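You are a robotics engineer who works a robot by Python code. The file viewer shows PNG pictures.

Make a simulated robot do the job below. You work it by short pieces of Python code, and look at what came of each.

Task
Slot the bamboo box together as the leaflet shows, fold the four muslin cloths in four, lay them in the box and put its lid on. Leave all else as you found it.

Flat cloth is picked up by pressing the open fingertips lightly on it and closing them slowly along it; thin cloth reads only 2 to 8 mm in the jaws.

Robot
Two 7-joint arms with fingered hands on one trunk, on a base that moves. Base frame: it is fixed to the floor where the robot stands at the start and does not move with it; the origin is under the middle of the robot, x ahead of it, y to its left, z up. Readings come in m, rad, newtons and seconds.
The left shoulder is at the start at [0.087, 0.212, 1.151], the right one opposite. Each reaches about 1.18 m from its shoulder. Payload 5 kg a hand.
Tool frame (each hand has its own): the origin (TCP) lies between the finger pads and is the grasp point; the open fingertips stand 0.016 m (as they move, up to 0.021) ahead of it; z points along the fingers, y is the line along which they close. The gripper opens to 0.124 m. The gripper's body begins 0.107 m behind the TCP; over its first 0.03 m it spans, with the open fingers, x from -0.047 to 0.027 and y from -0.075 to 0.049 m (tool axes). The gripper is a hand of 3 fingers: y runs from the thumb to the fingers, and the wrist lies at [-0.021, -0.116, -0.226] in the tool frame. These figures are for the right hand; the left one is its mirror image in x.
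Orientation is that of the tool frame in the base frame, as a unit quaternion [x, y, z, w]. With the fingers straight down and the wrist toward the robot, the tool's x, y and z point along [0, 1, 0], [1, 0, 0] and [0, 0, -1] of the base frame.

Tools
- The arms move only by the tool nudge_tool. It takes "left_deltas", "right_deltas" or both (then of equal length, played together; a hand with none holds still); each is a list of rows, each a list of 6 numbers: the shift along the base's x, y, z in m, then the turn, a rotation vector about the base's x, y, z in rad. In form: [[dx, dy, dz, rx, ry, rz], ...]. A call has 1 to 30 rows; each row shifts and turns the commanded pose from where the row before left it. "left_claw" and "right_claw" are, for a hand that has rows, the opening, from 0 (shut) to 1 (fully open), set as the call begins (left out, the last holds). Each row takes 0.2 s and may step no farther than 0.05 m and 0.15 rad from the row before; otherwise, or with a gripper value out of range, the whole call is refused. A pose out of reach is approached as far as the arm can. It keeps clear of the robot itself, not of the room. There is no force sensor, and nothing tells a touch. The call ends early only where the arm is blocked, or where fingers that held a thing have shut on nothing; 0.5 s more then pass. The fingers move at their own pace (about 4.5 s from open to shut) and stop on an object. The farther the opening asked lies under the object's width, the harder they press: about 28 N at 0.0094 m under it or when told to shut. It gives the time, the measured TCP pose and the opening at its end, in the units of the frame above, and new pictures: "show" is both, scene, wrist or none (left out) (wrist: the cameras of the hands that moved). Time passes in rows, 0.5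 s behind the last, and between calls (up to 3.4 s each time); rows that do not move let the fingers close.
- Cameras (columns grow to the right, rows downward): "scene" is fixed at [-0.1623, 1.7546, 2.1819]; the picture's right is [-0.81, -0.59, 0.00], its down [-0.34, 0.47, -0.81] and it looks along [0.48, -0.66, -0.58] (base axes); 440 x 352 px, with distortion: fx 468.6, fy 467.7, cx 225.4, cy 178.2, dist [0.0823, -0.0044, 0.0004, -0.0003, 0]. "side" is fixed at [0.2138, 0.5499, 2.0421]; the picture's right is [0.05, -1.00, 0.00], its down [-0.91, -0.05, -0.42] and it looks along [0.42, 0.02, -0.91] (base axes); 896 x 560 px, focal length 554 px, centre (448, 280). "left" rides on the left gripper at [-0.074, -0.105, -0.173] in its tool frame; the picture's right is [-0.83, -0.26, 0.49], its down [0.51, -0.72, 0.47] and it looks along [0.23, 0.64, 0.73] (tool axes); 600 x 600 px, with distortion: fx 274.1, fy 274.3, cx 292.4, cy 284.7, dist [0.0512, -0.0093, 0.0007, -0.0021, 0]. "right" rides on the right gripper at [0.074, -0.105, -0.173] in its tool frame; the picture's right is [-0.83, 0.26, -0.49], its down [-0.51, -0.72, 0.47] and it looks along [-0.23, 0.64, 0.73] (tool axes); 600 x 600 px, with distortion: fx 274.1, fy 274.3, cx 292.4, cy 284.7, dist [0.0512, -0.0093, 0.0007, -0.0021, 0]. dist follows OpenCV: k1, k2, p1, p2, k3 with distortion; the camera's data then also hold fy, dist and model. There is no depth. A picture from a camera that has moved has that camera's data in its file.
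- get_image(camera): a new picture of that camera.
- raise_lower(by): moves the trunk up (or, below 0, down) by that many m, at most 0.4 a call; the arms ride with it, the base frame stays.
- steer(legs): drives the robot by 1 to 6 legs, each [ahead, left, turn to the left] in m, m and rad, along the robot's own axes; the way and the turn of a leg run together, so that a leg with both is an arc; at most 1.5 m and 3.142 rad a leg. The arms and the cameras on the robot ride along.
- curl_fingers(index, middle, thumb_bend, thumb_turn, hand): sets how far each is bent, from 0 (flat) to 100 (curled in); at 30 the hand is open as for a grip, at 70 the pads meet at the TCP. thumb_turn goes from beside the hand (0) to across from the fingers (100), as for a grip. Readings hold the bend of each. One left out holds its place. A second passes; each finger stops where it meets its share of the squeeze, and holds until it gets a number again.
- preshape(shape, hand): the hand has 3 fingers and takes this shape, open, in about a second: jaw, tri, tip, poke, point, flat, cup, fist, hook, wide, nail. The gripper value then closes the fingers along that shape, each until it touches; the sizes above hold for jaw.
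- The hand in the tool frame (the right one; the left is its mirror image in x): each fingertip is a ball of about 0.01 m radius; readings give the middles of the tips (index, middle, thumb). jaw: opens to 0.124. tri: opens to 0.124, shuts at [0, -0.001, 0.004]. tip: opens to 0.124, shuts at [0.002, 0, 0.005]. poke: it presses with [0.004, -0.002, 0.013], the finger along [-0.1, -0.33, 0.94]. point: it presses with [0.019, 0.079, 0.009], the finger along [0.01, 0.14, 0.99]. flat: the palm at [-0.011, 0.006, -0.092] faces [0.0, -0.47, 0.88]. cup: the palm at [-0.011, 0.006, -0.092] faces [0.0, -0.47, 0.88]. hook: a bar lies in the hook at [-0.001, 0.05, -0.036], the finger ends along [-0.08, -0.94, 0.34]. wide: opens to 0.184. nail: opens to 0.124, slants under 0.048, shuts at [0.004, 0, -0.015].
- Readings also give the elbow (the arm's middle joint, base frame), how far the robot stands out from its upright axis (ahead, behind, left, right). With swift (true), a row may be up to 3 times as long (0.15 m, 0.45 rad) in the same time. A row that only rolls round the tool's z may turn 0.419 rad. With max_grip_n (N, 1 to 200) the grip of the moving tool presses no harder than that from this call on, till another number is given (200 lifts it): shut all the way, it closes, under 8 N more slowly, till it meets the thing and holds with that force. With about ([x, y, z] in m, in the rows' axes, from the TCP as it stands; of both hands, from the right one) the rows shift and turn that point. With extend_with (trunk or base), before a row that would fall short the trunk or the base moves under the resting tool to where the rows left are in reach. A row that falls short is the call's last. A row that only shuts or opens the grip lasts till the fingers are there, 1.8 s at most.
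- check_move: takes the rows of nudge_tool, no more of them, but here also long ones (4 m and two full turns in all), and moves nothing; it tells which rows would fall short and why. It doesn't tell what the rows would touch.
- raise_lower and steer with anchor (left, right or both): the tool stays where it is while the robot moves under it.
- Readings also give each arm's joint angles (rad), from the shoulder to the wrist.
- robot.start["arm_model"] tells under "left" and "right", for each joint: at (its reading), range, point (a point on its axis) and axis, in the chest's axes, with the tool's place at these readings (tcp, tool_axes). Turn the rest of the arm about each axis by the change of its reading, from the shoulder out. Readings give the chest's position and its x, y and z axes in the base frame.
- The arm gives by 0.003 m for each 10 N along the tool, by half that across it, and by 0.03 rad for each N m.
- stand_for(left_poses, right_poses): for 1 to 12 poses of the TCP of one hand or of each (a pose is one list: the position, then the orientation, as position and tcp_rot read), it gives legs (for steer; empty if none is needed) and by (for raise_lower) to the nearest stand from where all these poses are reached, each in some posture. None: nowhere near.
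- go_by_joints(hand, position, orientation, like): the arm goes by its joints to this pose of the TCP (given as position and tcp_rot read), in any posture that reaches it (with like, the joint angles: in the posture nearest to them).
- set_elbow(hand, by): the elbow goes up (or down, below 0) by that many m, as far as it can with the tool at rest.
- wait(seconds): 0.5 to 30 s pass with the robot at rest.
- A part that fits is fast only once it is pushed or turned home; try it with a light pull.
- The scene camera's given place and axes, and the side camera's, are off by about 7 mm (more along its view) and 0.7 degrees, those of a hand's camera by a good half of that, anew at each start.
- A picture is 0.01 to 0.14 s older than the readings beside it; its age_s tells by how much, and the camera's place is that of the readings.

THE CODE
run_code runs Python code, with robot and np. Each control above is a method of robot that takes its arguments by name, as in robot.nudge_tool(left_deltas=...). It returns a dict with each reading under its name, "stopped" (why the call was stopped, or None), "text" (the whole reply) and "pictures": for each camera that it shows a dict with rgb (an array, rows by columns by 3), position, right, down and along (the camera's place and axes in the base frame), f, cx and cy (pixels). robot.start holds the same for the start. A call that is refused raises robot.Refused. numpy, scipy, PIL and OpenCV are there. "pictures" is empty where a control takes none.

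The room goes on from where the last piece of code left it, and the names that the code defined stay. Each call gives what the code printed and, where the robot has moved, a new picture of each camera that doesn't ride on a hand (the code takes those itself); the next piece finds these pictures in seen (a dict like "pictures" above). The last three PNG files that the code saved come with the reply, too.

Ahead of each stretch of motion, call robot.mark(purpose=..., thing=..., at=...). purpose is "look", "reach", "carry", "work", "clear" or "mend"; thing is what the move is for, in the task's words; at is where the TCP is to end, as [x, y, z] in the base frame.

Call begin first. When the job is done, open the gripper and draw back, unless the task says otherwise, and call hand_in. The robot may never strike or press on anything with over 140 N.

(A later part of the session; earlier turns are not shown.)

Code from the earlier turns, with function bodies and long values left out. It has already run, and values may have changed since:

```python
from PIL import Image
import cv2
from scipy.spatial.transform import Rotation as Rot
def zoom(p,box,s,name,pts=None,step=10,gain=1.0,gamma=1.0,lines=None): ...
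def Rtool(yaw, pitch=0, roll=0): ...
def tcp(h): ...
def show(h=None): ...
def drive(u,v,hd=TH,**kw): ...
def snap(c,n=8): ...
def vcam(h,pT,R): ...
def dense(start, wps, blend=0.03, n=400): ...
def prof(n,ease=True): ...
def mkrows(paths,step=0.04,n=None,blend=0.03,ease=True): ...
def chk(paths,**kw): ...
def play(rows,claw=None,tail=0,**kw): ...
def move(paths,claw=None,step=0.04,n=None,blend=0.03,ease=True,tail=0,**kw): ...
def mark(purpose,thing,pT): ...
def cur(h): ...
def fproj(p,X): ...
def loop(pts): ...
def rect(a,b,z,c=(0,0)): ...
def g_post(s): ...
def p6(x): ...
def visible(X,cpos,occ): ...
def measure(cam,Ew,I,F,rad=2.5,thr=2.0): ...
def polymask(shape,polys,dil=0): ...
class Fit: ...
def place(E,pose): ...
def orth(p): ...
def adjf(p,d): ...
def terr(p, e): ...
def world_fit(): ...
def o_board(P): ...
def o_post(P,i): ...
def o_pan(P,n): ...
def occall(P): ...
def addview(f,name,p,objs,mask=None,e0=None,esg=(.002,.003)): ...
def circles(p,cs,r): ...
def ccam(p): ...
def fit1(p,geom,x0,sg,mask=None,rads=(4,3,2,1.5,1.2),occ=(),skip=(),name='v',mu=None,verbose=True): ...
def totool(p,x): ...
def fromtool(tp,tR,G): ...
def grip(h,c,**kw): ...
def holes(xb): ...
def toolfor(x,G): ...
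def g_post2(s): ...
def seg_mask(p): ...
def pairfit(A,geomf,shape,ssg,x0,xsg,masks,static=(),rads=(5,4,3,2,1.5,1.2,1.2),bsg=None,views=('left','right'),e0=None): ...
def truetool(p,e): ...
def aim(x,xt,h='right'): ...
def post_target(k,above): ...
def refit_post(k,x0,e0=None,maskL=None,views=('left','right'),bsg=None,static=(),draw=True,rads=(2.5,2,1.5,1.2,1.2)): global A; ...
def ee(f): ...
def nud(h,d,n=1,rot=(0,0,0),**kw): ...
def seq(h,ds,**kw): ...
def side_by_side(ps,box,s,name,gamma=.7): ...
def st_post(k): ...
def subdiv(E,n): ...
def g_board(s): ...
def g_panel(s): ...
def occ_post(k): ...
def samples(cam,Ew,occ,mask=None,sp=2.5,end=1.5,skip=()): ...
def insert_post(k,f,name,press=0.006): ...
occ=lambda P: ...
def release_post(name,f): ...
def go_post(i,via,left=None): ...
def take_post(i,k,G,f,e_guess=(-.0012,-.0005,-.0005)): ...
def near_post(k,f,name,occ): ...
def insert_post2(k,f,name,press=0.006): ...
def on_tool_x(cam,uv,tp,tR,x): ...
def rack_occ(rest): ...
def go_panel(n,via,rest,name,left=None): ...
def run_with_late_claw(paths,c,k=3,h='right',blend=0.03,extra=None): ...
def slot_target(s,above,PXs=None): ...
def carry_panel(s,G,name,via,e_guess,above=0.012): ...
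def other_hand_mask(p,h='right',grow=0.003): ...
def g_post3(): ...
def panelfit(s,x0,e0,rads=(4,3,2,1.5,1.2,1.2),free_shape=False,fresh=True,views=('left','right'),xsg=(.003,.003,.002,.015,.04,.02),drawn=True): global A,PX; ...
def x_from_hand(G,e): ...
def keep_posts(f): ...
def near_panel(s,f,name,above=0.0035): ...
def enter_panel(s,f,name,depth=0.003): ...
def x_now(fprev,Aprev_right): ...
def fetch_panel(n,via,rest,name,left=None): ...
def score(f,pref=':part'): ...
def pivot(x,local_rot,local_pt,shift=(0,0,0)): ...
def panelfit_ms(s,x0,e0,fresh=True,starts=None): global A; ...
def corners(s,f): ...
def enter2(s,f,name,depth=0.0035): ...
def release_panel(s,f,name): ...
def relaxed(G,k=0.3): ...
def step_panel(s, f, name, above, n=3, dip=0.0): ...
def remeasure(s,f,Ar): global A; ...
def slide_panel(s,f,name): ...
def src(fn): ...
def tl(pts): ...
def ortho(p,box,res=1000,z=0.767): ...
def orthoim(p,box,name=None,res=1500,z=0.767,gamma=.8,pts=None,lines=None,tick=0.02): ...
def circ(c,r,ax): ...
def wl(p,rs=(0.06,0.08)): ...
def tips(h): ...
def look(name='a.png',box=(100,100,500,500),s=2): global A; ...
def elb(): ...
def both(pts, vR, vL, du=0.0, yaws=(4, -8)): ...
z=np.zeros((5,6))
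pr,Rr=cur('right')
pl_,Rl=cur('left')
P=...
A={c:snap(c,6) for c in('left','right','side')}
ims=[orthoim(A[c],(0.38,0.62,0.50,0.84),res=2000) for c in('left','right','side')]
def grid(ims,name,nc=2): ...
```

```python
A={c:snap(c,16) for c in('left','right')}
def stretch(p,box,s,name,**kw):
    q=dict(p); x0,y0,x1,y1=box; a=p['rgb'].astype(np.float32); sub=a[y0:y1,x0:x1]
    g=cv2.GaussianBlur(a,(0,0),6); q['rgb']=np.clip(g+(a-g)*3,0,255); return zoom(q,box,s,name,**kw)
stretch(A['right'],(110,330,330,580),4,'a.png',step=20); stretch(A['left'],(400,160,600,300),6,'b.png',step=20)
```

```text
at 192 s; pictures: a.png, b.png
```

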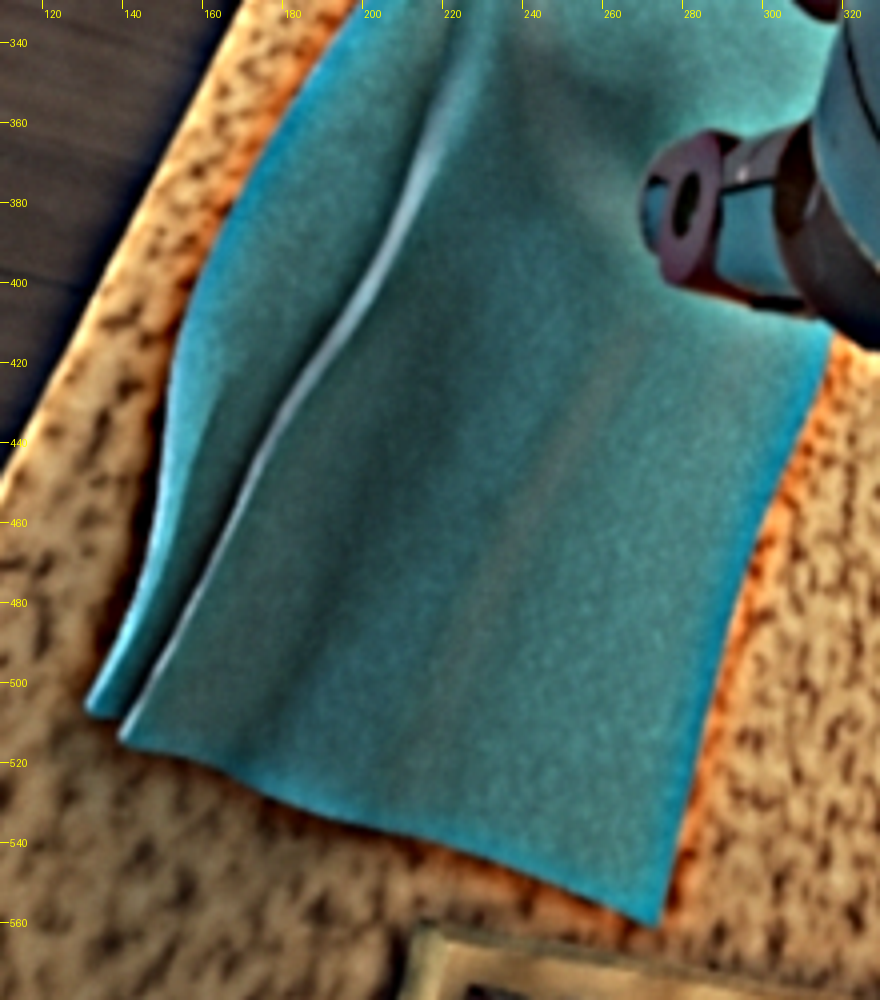

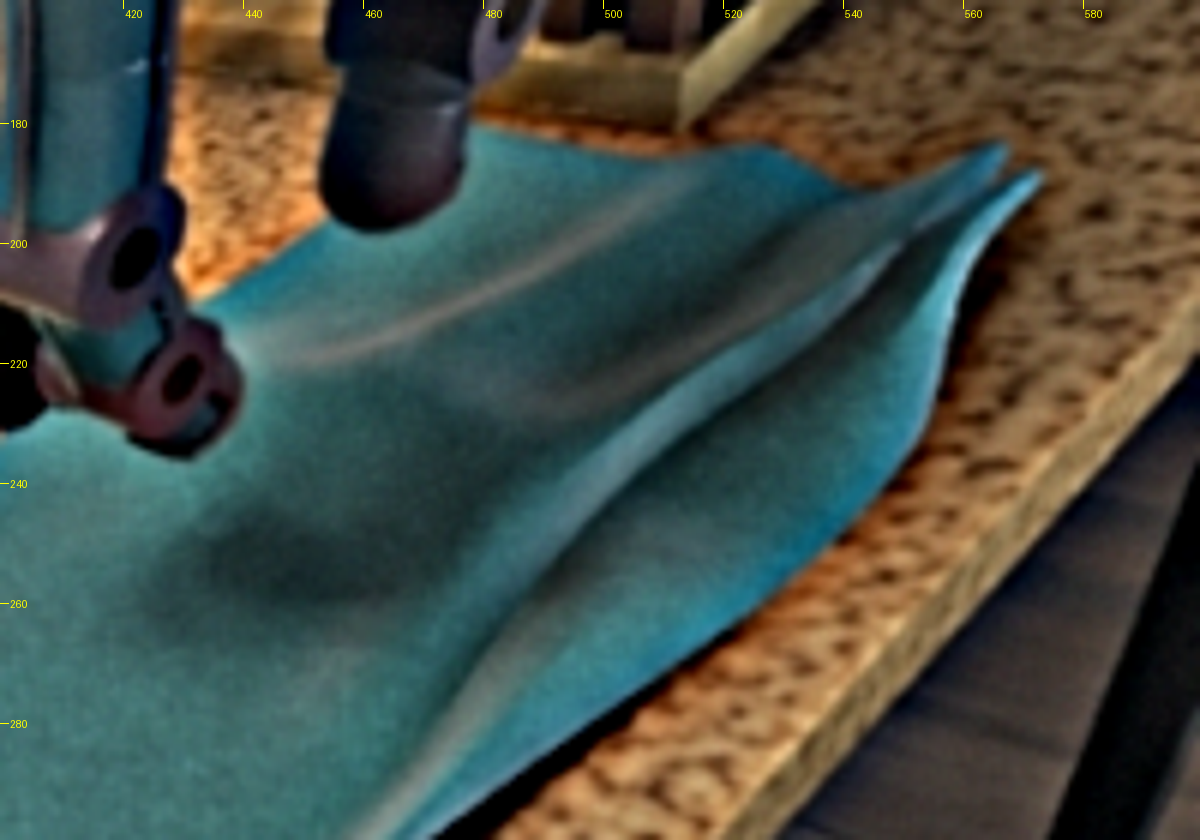

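```python
def Rt(yaw,tilt=0,side=0): return Rtool(yaw)@Rot.from_euler('x',-tilt,degrees=True).as_matrix()@Rot.from_euler('y',side,degrees=True).as_matrix()
G2=np.array([0.480,0.656,0.779]); R2=Rt(86,1.2)
mark('reach','teal muslin cloth',G2)
move({'right':[(G2+[0,0,.025],R2),(G2,R2)]},n=5)
print(tips('right'))
mark('work','teal muslin cloth',G2)
play({'right':np.zeros((7,6))},claw={'right':0})
print(tips('right'))
A={c:snap(c,6) for c in('left','right')}
zoom(A['left'],(300,120,600,380),4,'a.png',gamma=.8,step=20); zoom(A['right'],(60,180,400,600),3,'b.png',gamma=.8,step=20)
```

```text
right uvz [0.4798 0.6559 0.781 ] meas-cmd mm [-0.2 -0.1  2. ] deg [-0.06 -0.05 -0.04] gap 0.0349 t 193.4
[[0.4732 0.6853 0.7765]
 [0.4961 0.6819 0.7764]
 [0.4784 0.6271 0.7759]]
right uvz [0.4797 0.6561 0.7808] meas-cmd mm [-0.3  0.1  1.8] deg [ 0.06 -0.06 -0.04] gap 0.0 t 196.6
[[0.4691 0.6572 0.7768]
 [0.4939 0.6546 0.7767]
 [0.478  0.6411 0.7773]]
at 197 s; pictures: scene, side, a.png, b.png
```

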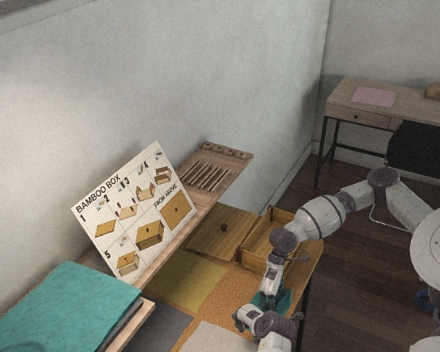

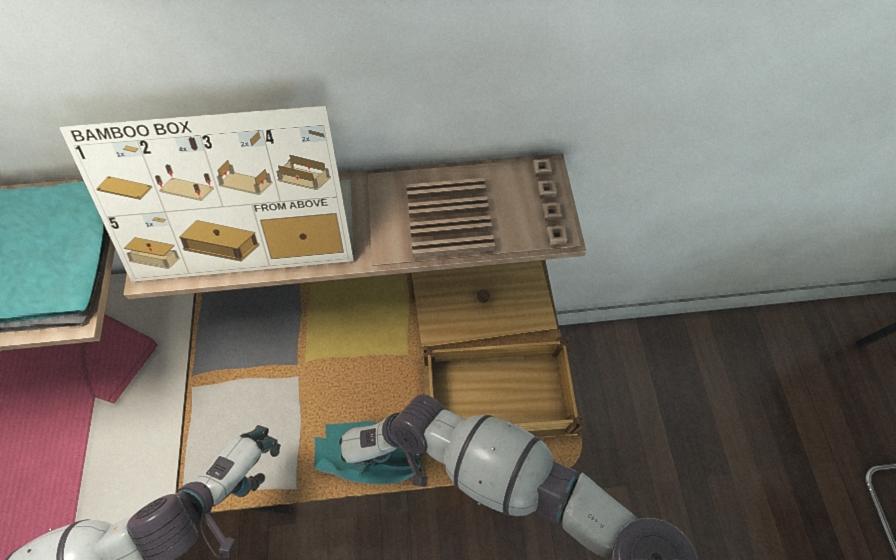

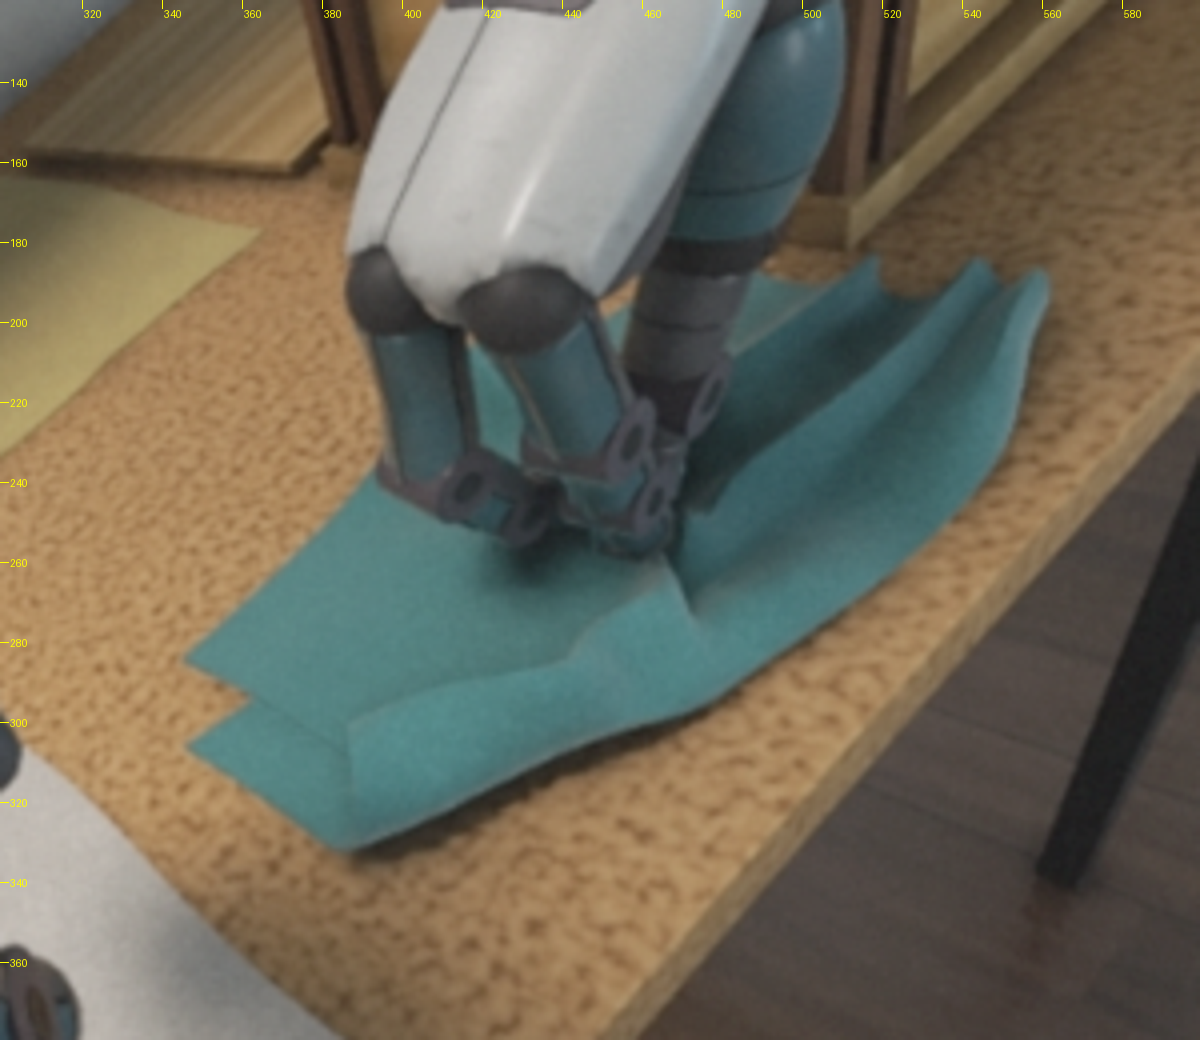

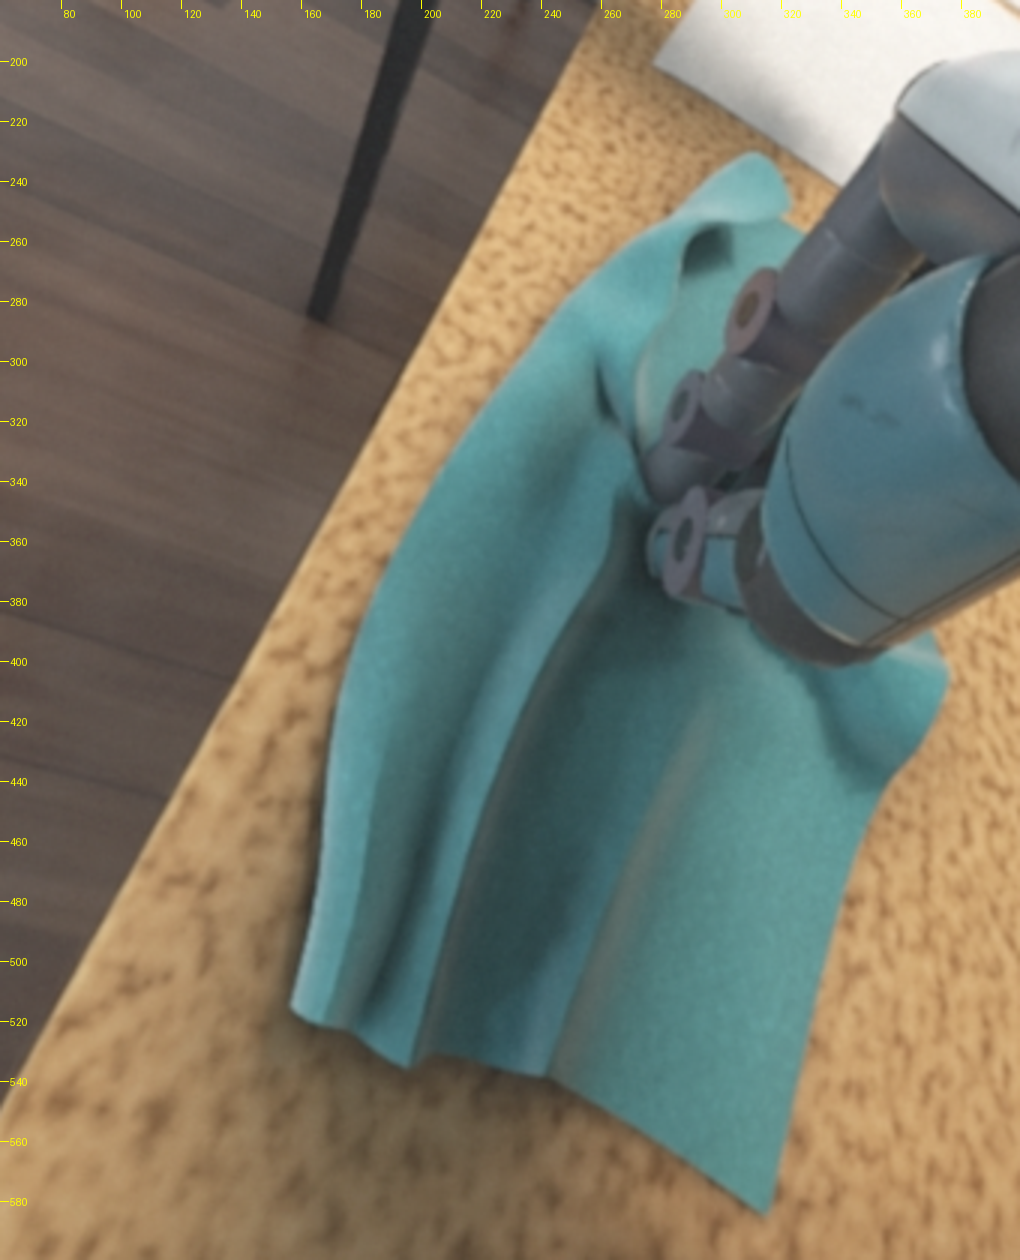

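```python
mark('work','teal muslin cloth',G2+[0,0,.05])
move({'right':[(G2+[0,0,.05],R2)]},n=4)
print(tips('right'))
A={c:snap(c,6) for c in('left','right')}
zoom(A['left'],(300,120,600,380),4,'a.png',gamma=.8,step=20); zoom(A['right'],(60,180,400,600),3,'b.png',gamma=.8,step=20)
```

```text
right uvz [0.4797 0.6558 0.8299] meas-cmd mm [-0.3 -0.2  0.9] deg [ 0.06 -0.06 -0.04] gap 0.0 t 197.8
[[0.4692 0.657  0.8259]
 [0.494  0.6544 0.8258]
 [0.4799 0.6405 0.8266]]
at 198 s; pictures: scene, side, a.png, b.png
```

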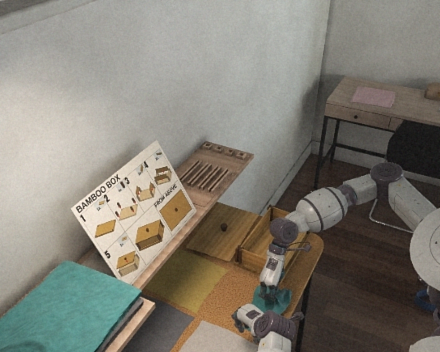

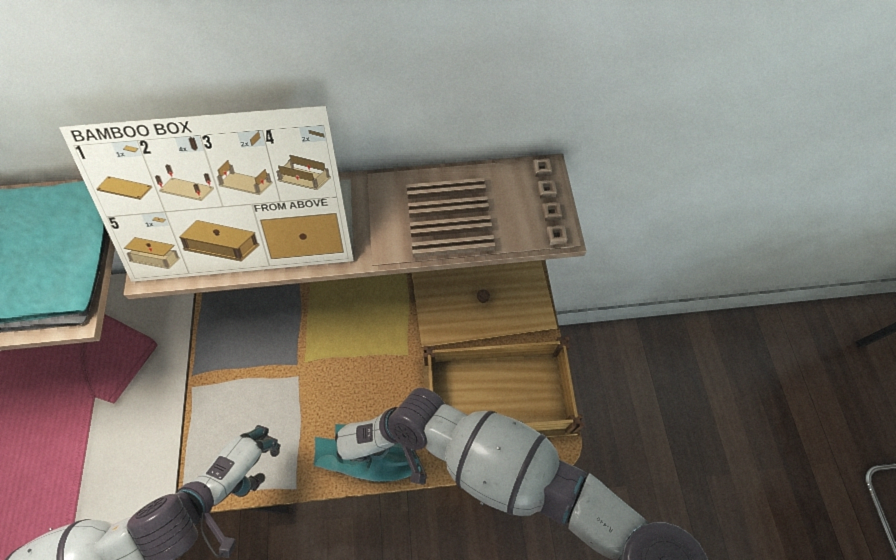

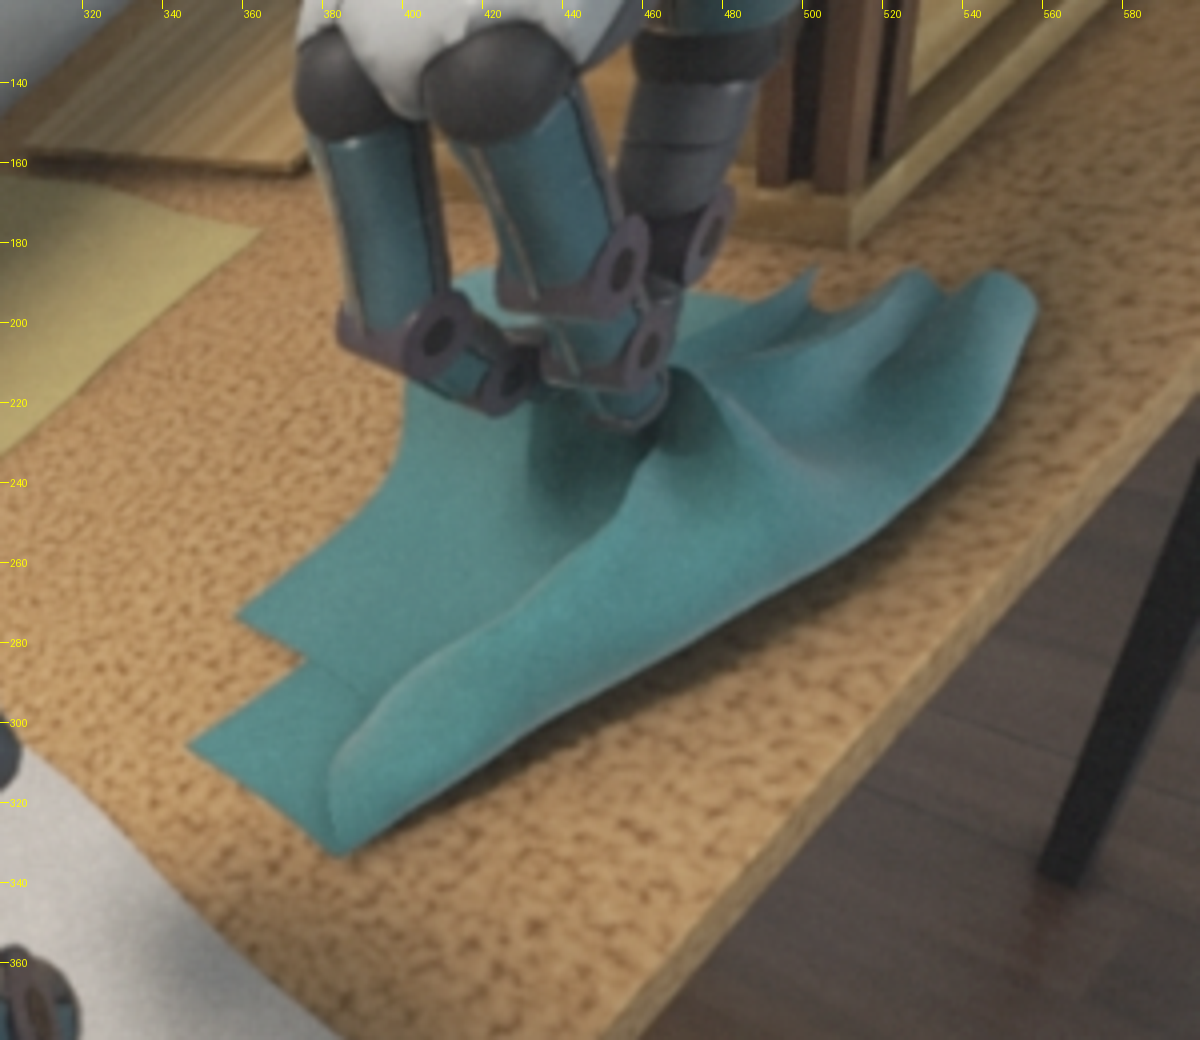

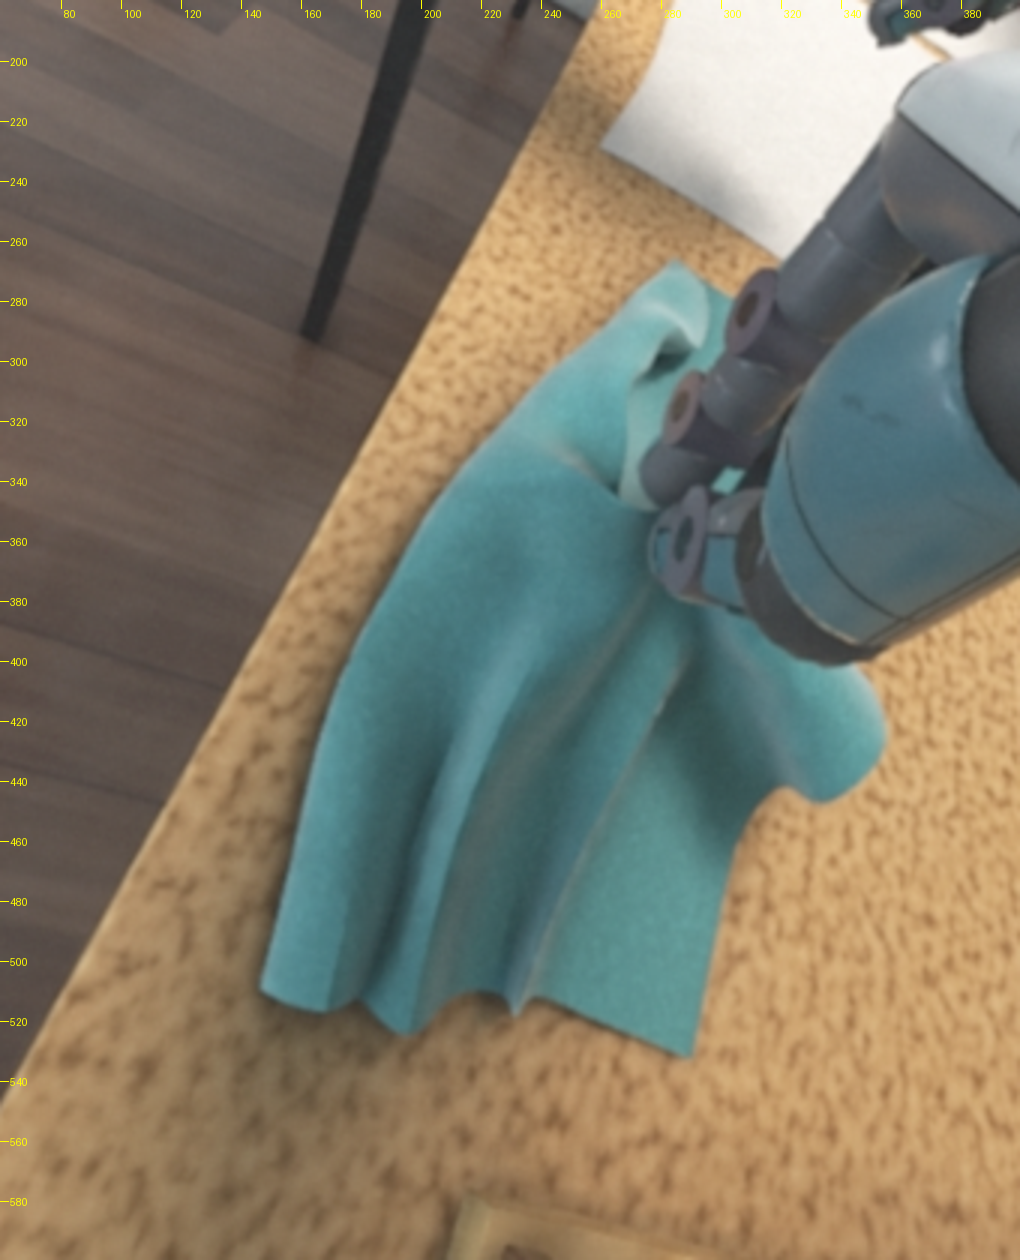

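```python
mark('mend','teal muslin cloth',G2+[0.012,0,.012])
move({'right':[(G2+[0.012,0,.012],R2)]},n=3)
play({'right':np.zeros((4,6))},claw={'right':0.03/.124})
mark('mend','teal muslin cloth',(0.50,0.585,0.87))
move({'right':[(G2+[0.012,0,.05],R2),((0.50,0.585,0.87),Rt(10))]},step=0.04,blend=0.02)
A={c:snap(c,8) for c in('left','right','side')}
side_by_side([A['left'],A['right']],(0,0,600,600),1,'a.png')
grid([orthoim(A[c],(0.38,0.62,0.50,0.84),res=2000) for c in('left','right','side')],'b.png')
```

```text
right uvz [0.4915 0.6559 0.7917] meas-cmd mm [-0.5 -0.1  0.7] deg [ 0.05 -0.06  0.07] gap 0.0 t 199.2
right uvz [0.4916 0.6558 0.7914] meas-cmd mm [-0.4 -0.2  0.4] deg [ 0.06 -0.06 -0.04] gap 0.0317 t 200.9
right uvz [0.4998 0.5852 0.8706] meas-cmd mm [-0.2  0.2  0.6] deg [0.32 0.   0.02] gap 0.0317 t 204.1
at 204 s; pictures: scene, side, a.png, b.png
```

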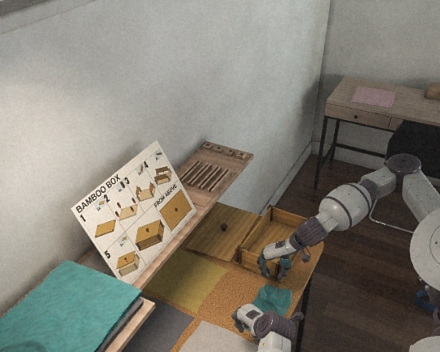

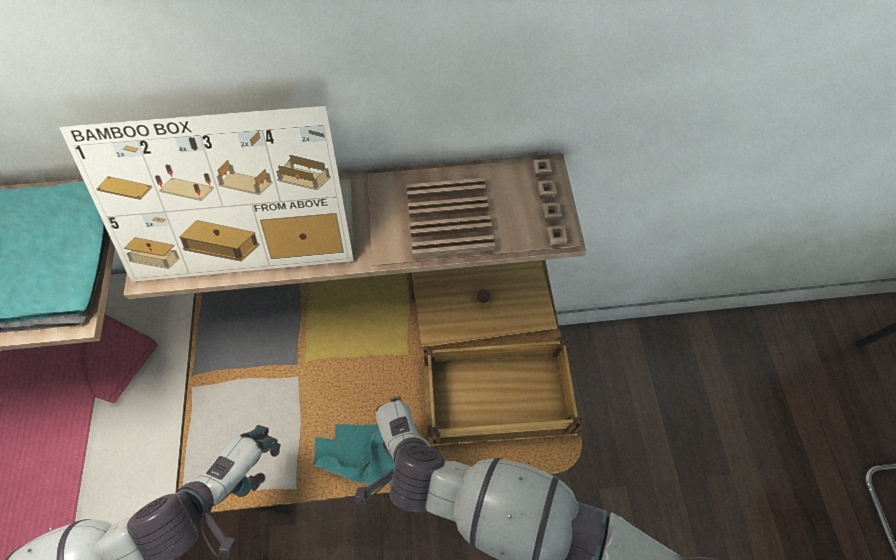

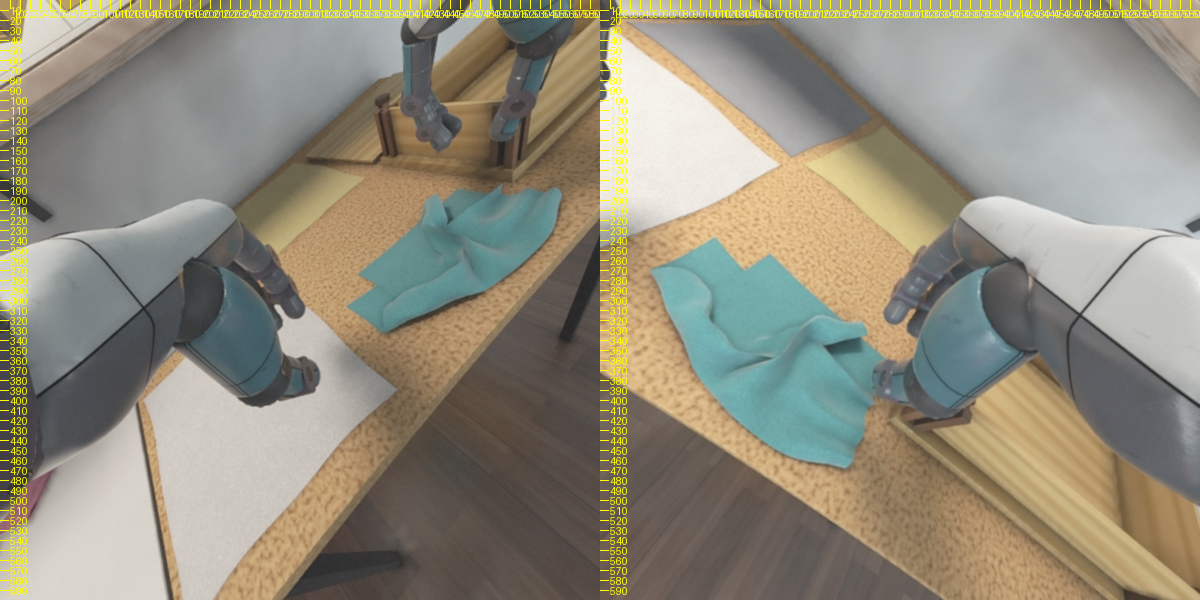

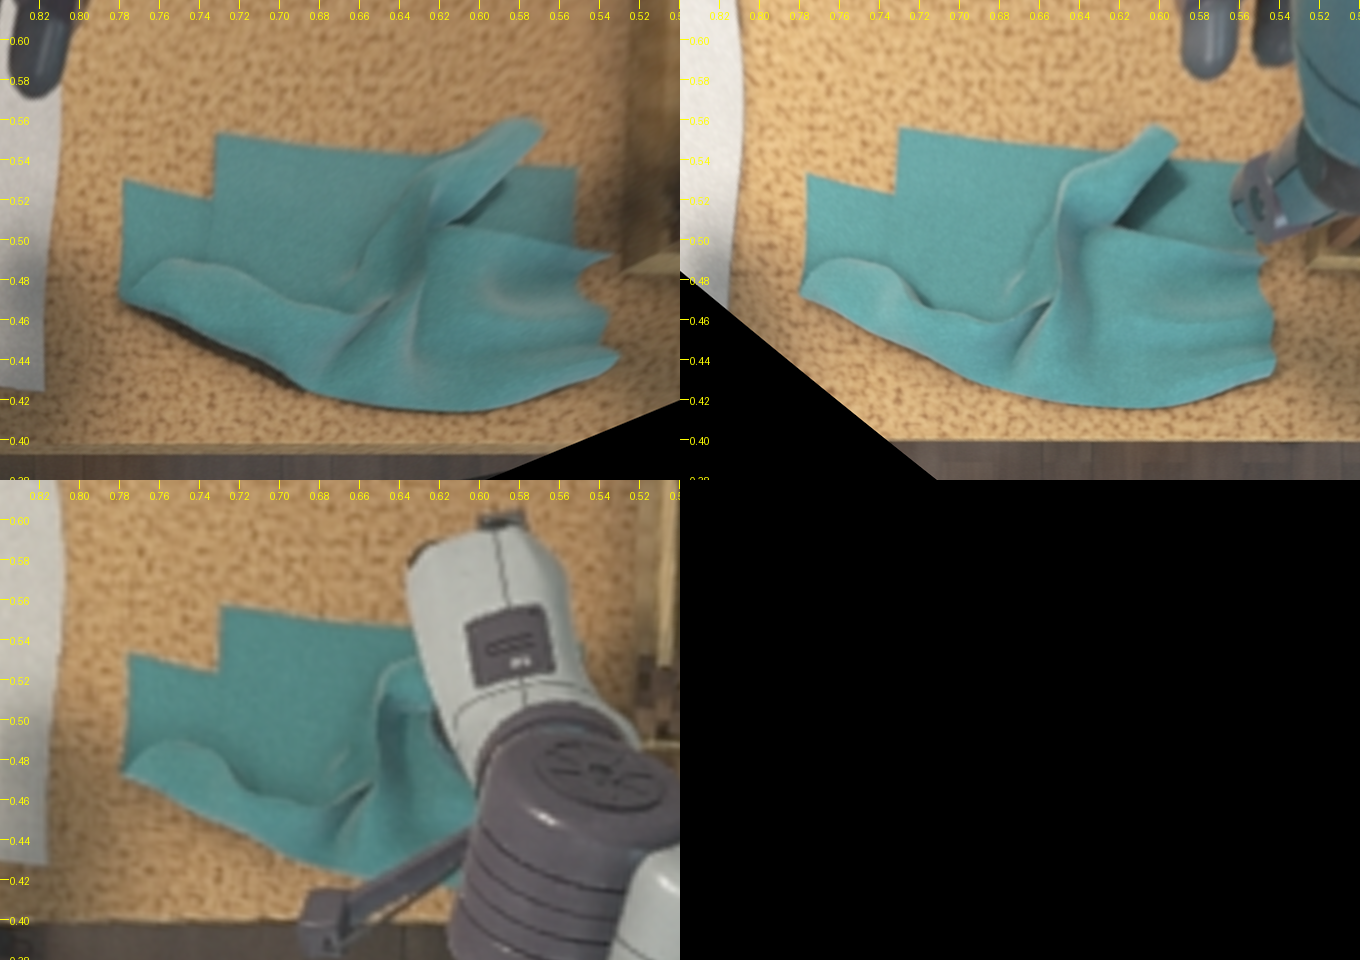

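```python
ZC={'right':0.779,'left':0.778}
RR,RL=Rt(6,1.2),Rt(-24,1.5)
PR=np.array([0.530,0.569,ZC['right']]); PL=np.array([0.547,0.711,ZC['left']])
P={'right':[(PR+[0,0.002,.04],RR),(PR,RR)],'left':[(PL+[-.005,0.02,.05],RL),(PL+[0,0,.02],RL),(PL,RL)]}
r=chk(P,step=0.03,blend=0.02); assert 'every row' in r['text']
mark('mend','teal muslin cloth',PR)
move(P,step=0.03,blend=0.02,claw={'left':0.028/.124,'right':0.028/.124}); elb()
print(tips('left'),tips('right'))
A={c:snap(c,6) for c in('left','right')}
zoom(A['left'],(200,150,600,450),3,'a.png',gamma=.8,step=20); zoom(A['right'],(0,150,400,450),3,'b.png',gamma=.8,step=20)
```

```text
9 rows; every row is in reach
left fingertips at the last pose, as now bent (base frame): [[0.45, 0.775, 0.775], [0.456, 0.799, 0.775], [0.398, 0.797, 0.774]]
right fingertips at the last pose, as now bent (base frame): [[0.453, 0.661, 0.776], [0.46, 0.639, 0.776], [0.407, 0.64, 0.776]]
right uvz [0.5294 0.5698 0.7819] meas-cmd mm [-0.6  0.8  2.9] deg [-0.16 -0.1   0.07] gap 0.0292 t 206.2
left uvz [0.5466 0.711  0.7808] meas-cmd mm [-0.4 -0.   2.8] deg [ 0.09 -0.08  0.26] gap 0.0286 t 206.2
elbows [0.309  1.201  0.9861] [0.1909 0.1781 1.141 ]
[[0.5649 0.6933 0.7764]
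 [0.5751 0.716  0.777 ]
 [0.5236 0.7216 0.7764]] [[0.5517 0.5808 0.7789]
 [0.5551 0.5575 0.7788]
 [0.504  0.5666 0.7774]]
at 206 s; pictures: scene, side, a.png, b.png
```

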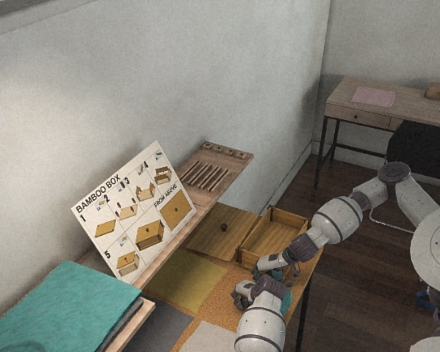

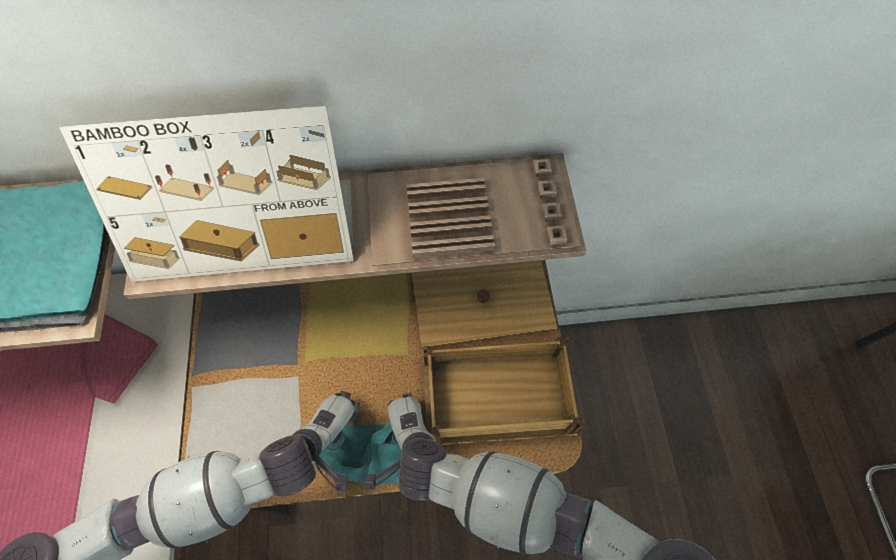

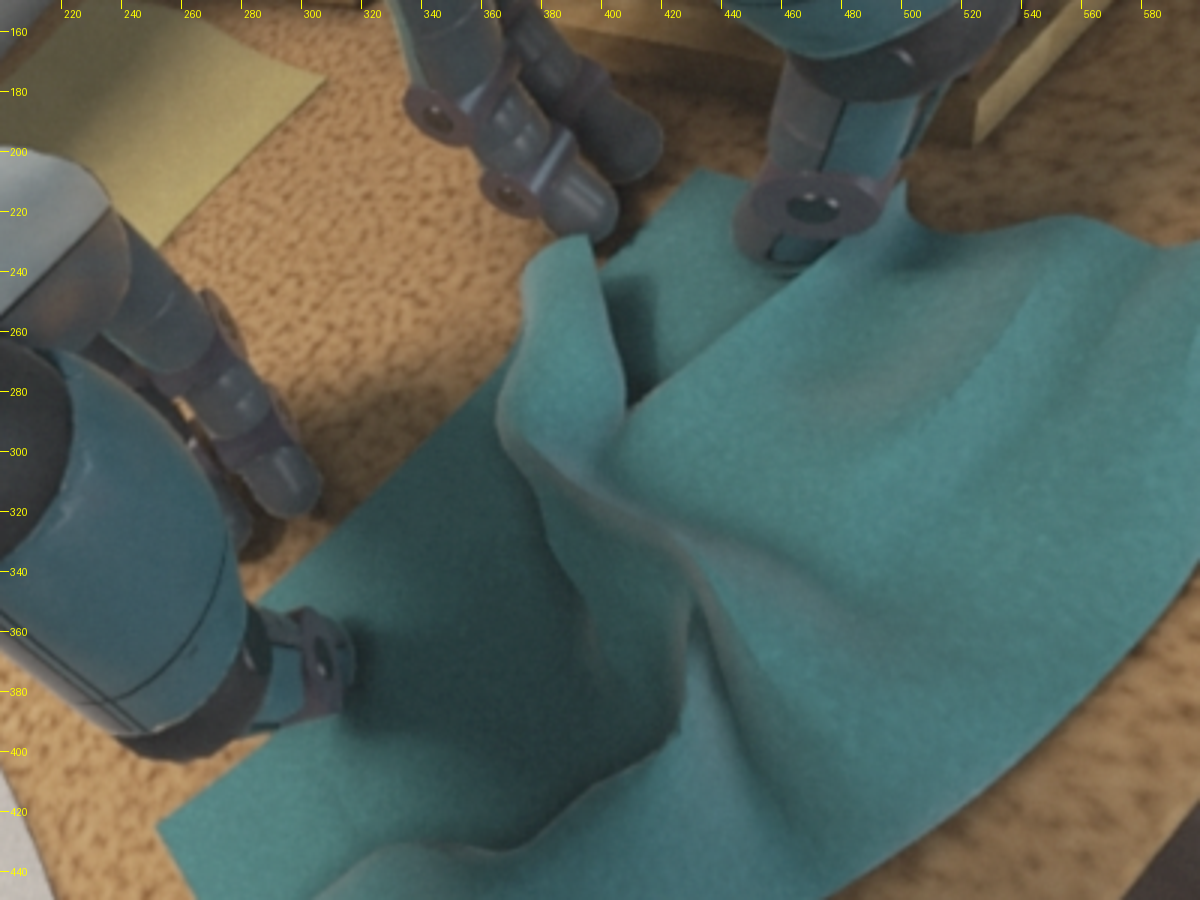

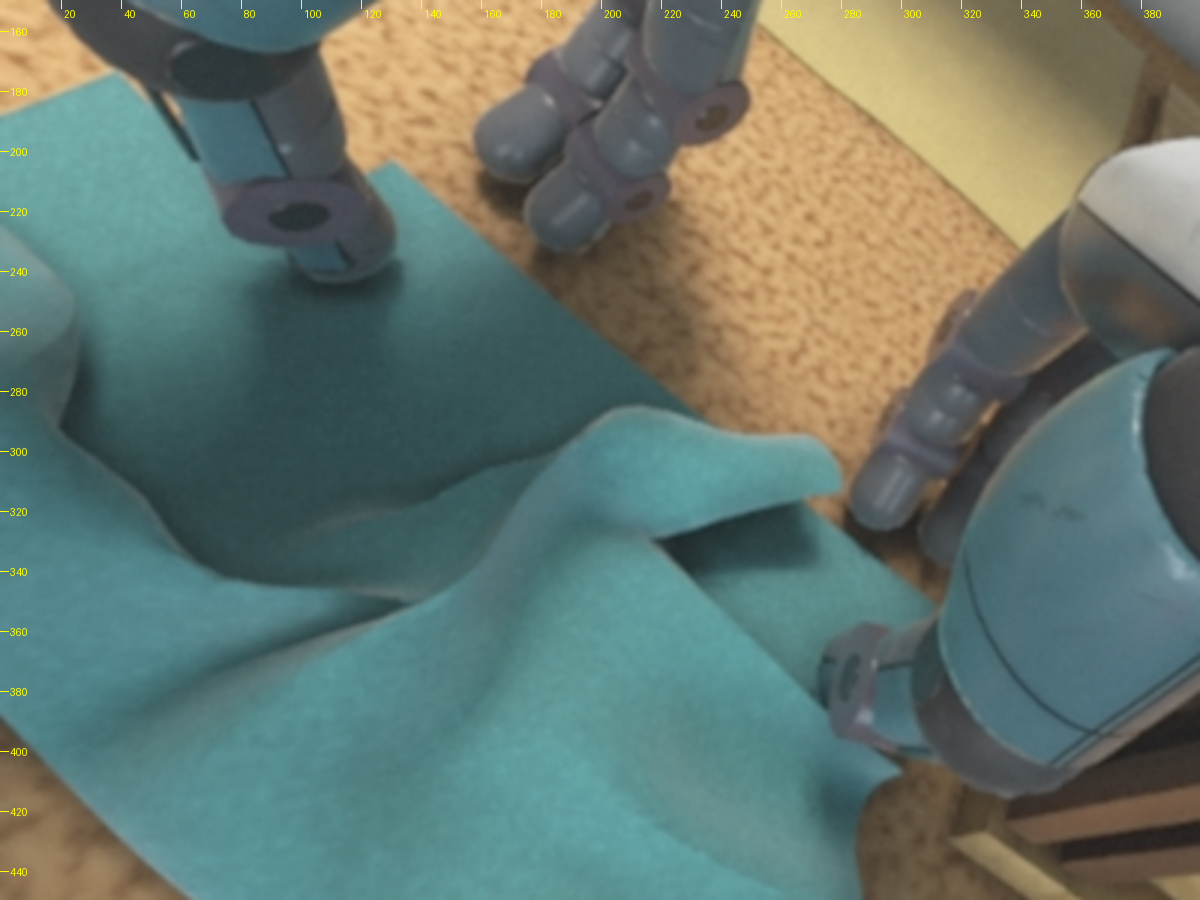

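```python
RR,RL=Rt(6,-1.5),Rt(-24,-0.5)
mark('mend','teal muslin cloth',PR)
rows=mkrows({'right':[(PR+[0,0,-.0003],RR)],'left':[(PL,RL)]},n=1)
play(rows,claw={'left':0,'right':0},tail=5)
print(tips('left'),tips('right'))
A={c:snap(c,6) for c in('left','right')}
zoom(A['left'],(200,150,600,450),3,'a.png',gamma=.8,step=20); zoom(A['right'],(0,150,400,450),3,'b.png',gamma=.8,step=20)
```

```text
right uvz [0.5295 0.5698 0.7808] meas-cmd mm [-0.5  0.8  2.1] deg [-0.12  0.14  0.17] gap 0.0016 t 207.9
left uvz [0.5463 0.711  0.7794] meas-cmd mm [-0.7  0.   1.4] deg [-0.11 -0.15  0.17] gap 0.0007 t 207.9
[[0.546  0.7017 0.774 ]
 [0.5558 0.7244 0.7756]
 [0.5284 0.7192 0.7754]] [[0.5335 0.5784 0.7755]
 [0.5337 0.555  0.7754]
 [0.5087 0.5674 0.7777]]
at 209 s; pictures: scene, side, a.png, b.png
```

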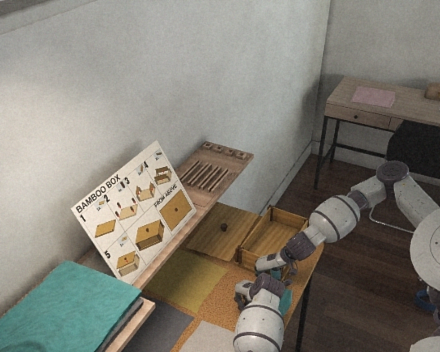

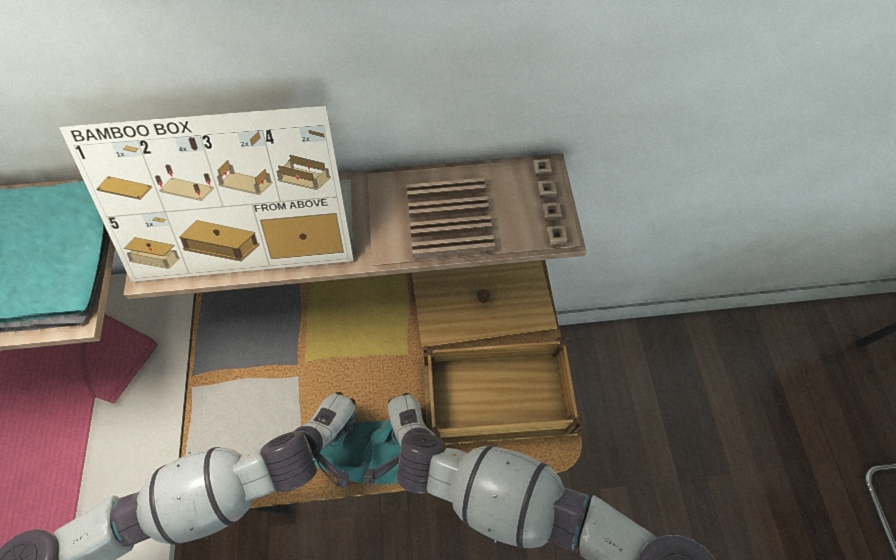

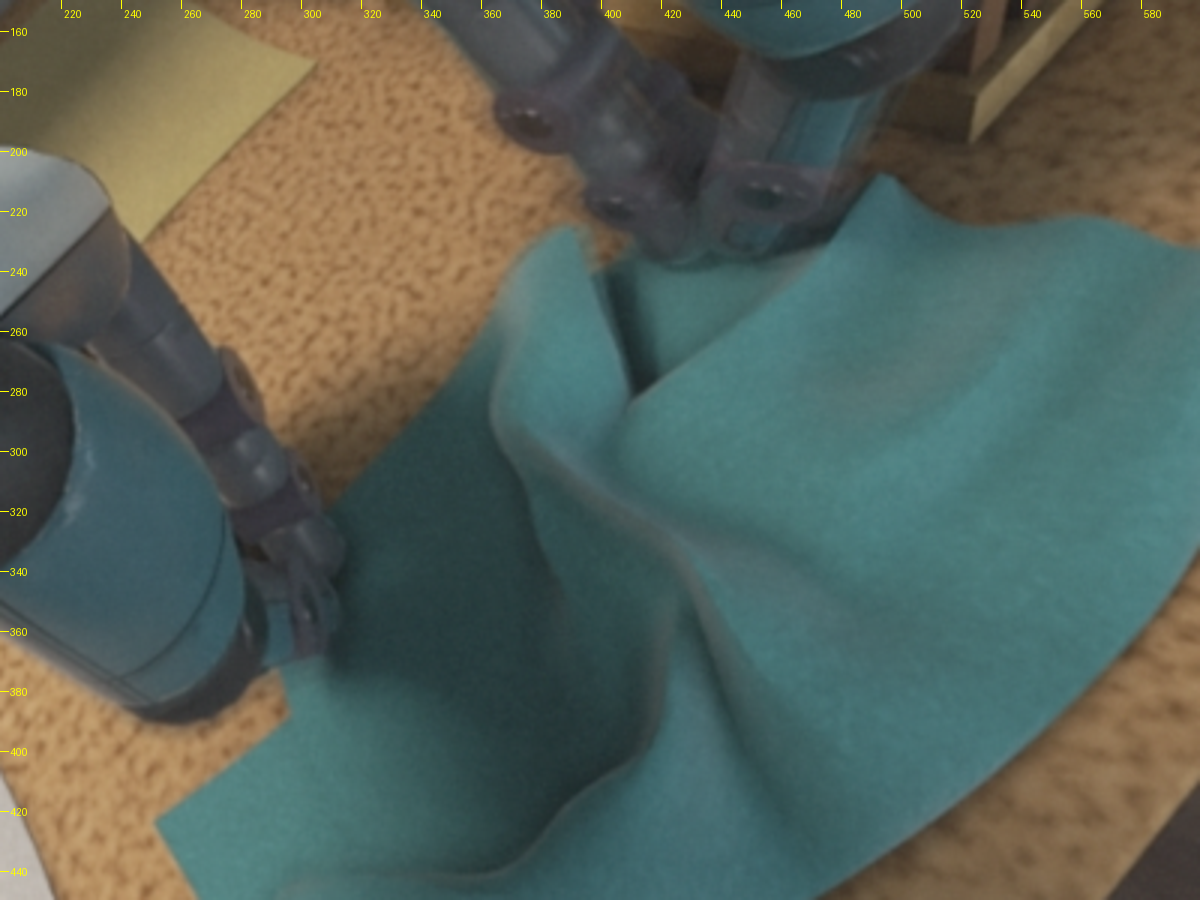

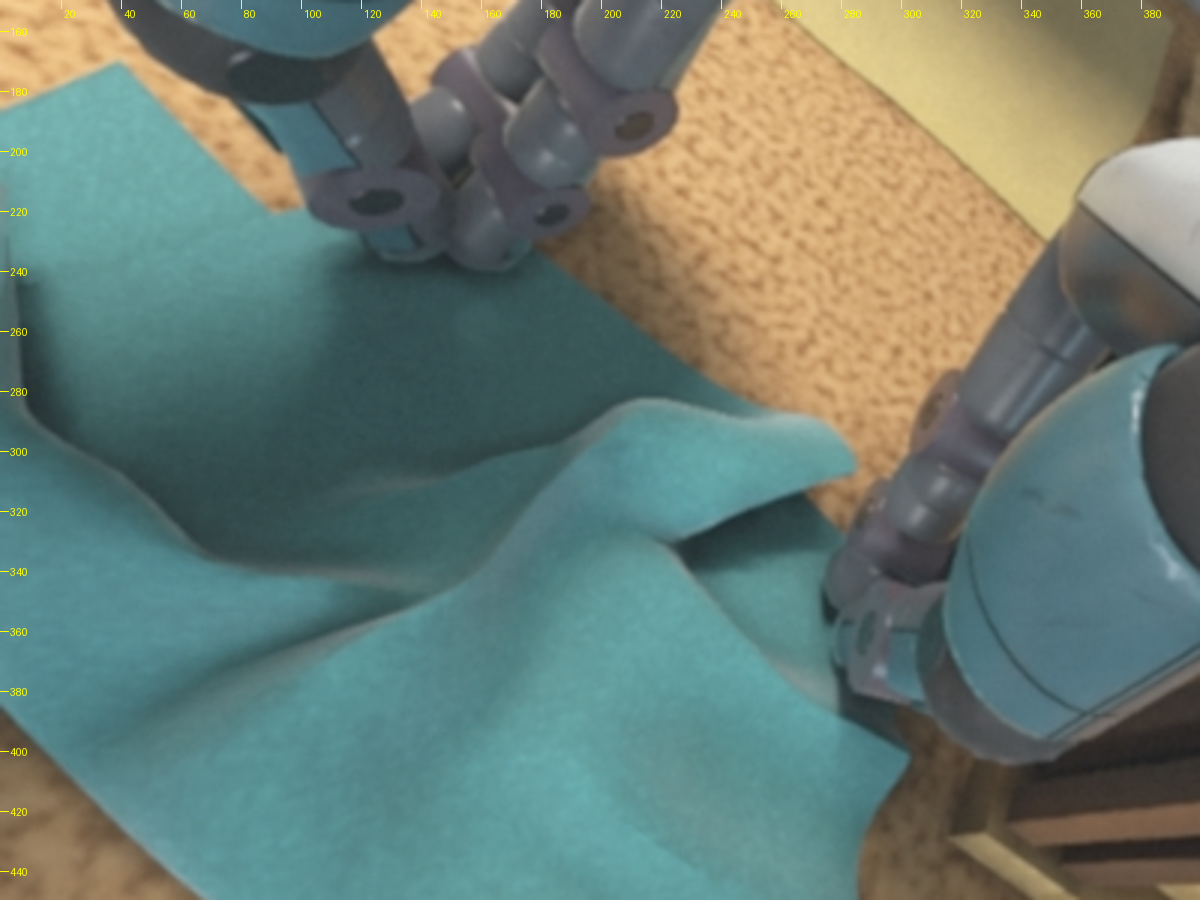

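```python
mark('mend','teal muslin cloth',PR+[0,0,.03])
move({'right':[(PR+[0,0,.03],RR)],'left':[(PL+[0,0,.03],RL)]},n=3)
print(tips('left'),tips('right'))
A={c:snap(c,6) for c in('left','right')}
zoom(A['left'],(200,150,600,450),3,'a.png',gamma=.8,step=20); zoom(A['right'],(0,150,400,450),3,'b.png',gamma=.8,step=20)
```

```text
right uvz [0.5295 0.5693 0.8091] meas-cmd mm [-0.5  0.3  0.1] deg [-0.13 -0.03  0.08] gap 0.0 t 209.6
left uvz [0.5463 0.7115 0.8091] meas-cmd mm [-0.7  0.5  1.1] deg [-0.21 -0.2   0.17] gap 0.0 t 209.6
[[0.5449 0.7035 0.8051]
 [0.551  0.7262 0.8044]
 [0.5362 0.7154 0.8066]] [[0.5271 0.5773 0.8063]
 [0.5305 0.5545 0.8044]
 [0.5158 0.5657 0.8067]]
at 210 s; pictures: scene, side, a.png, b.png
```

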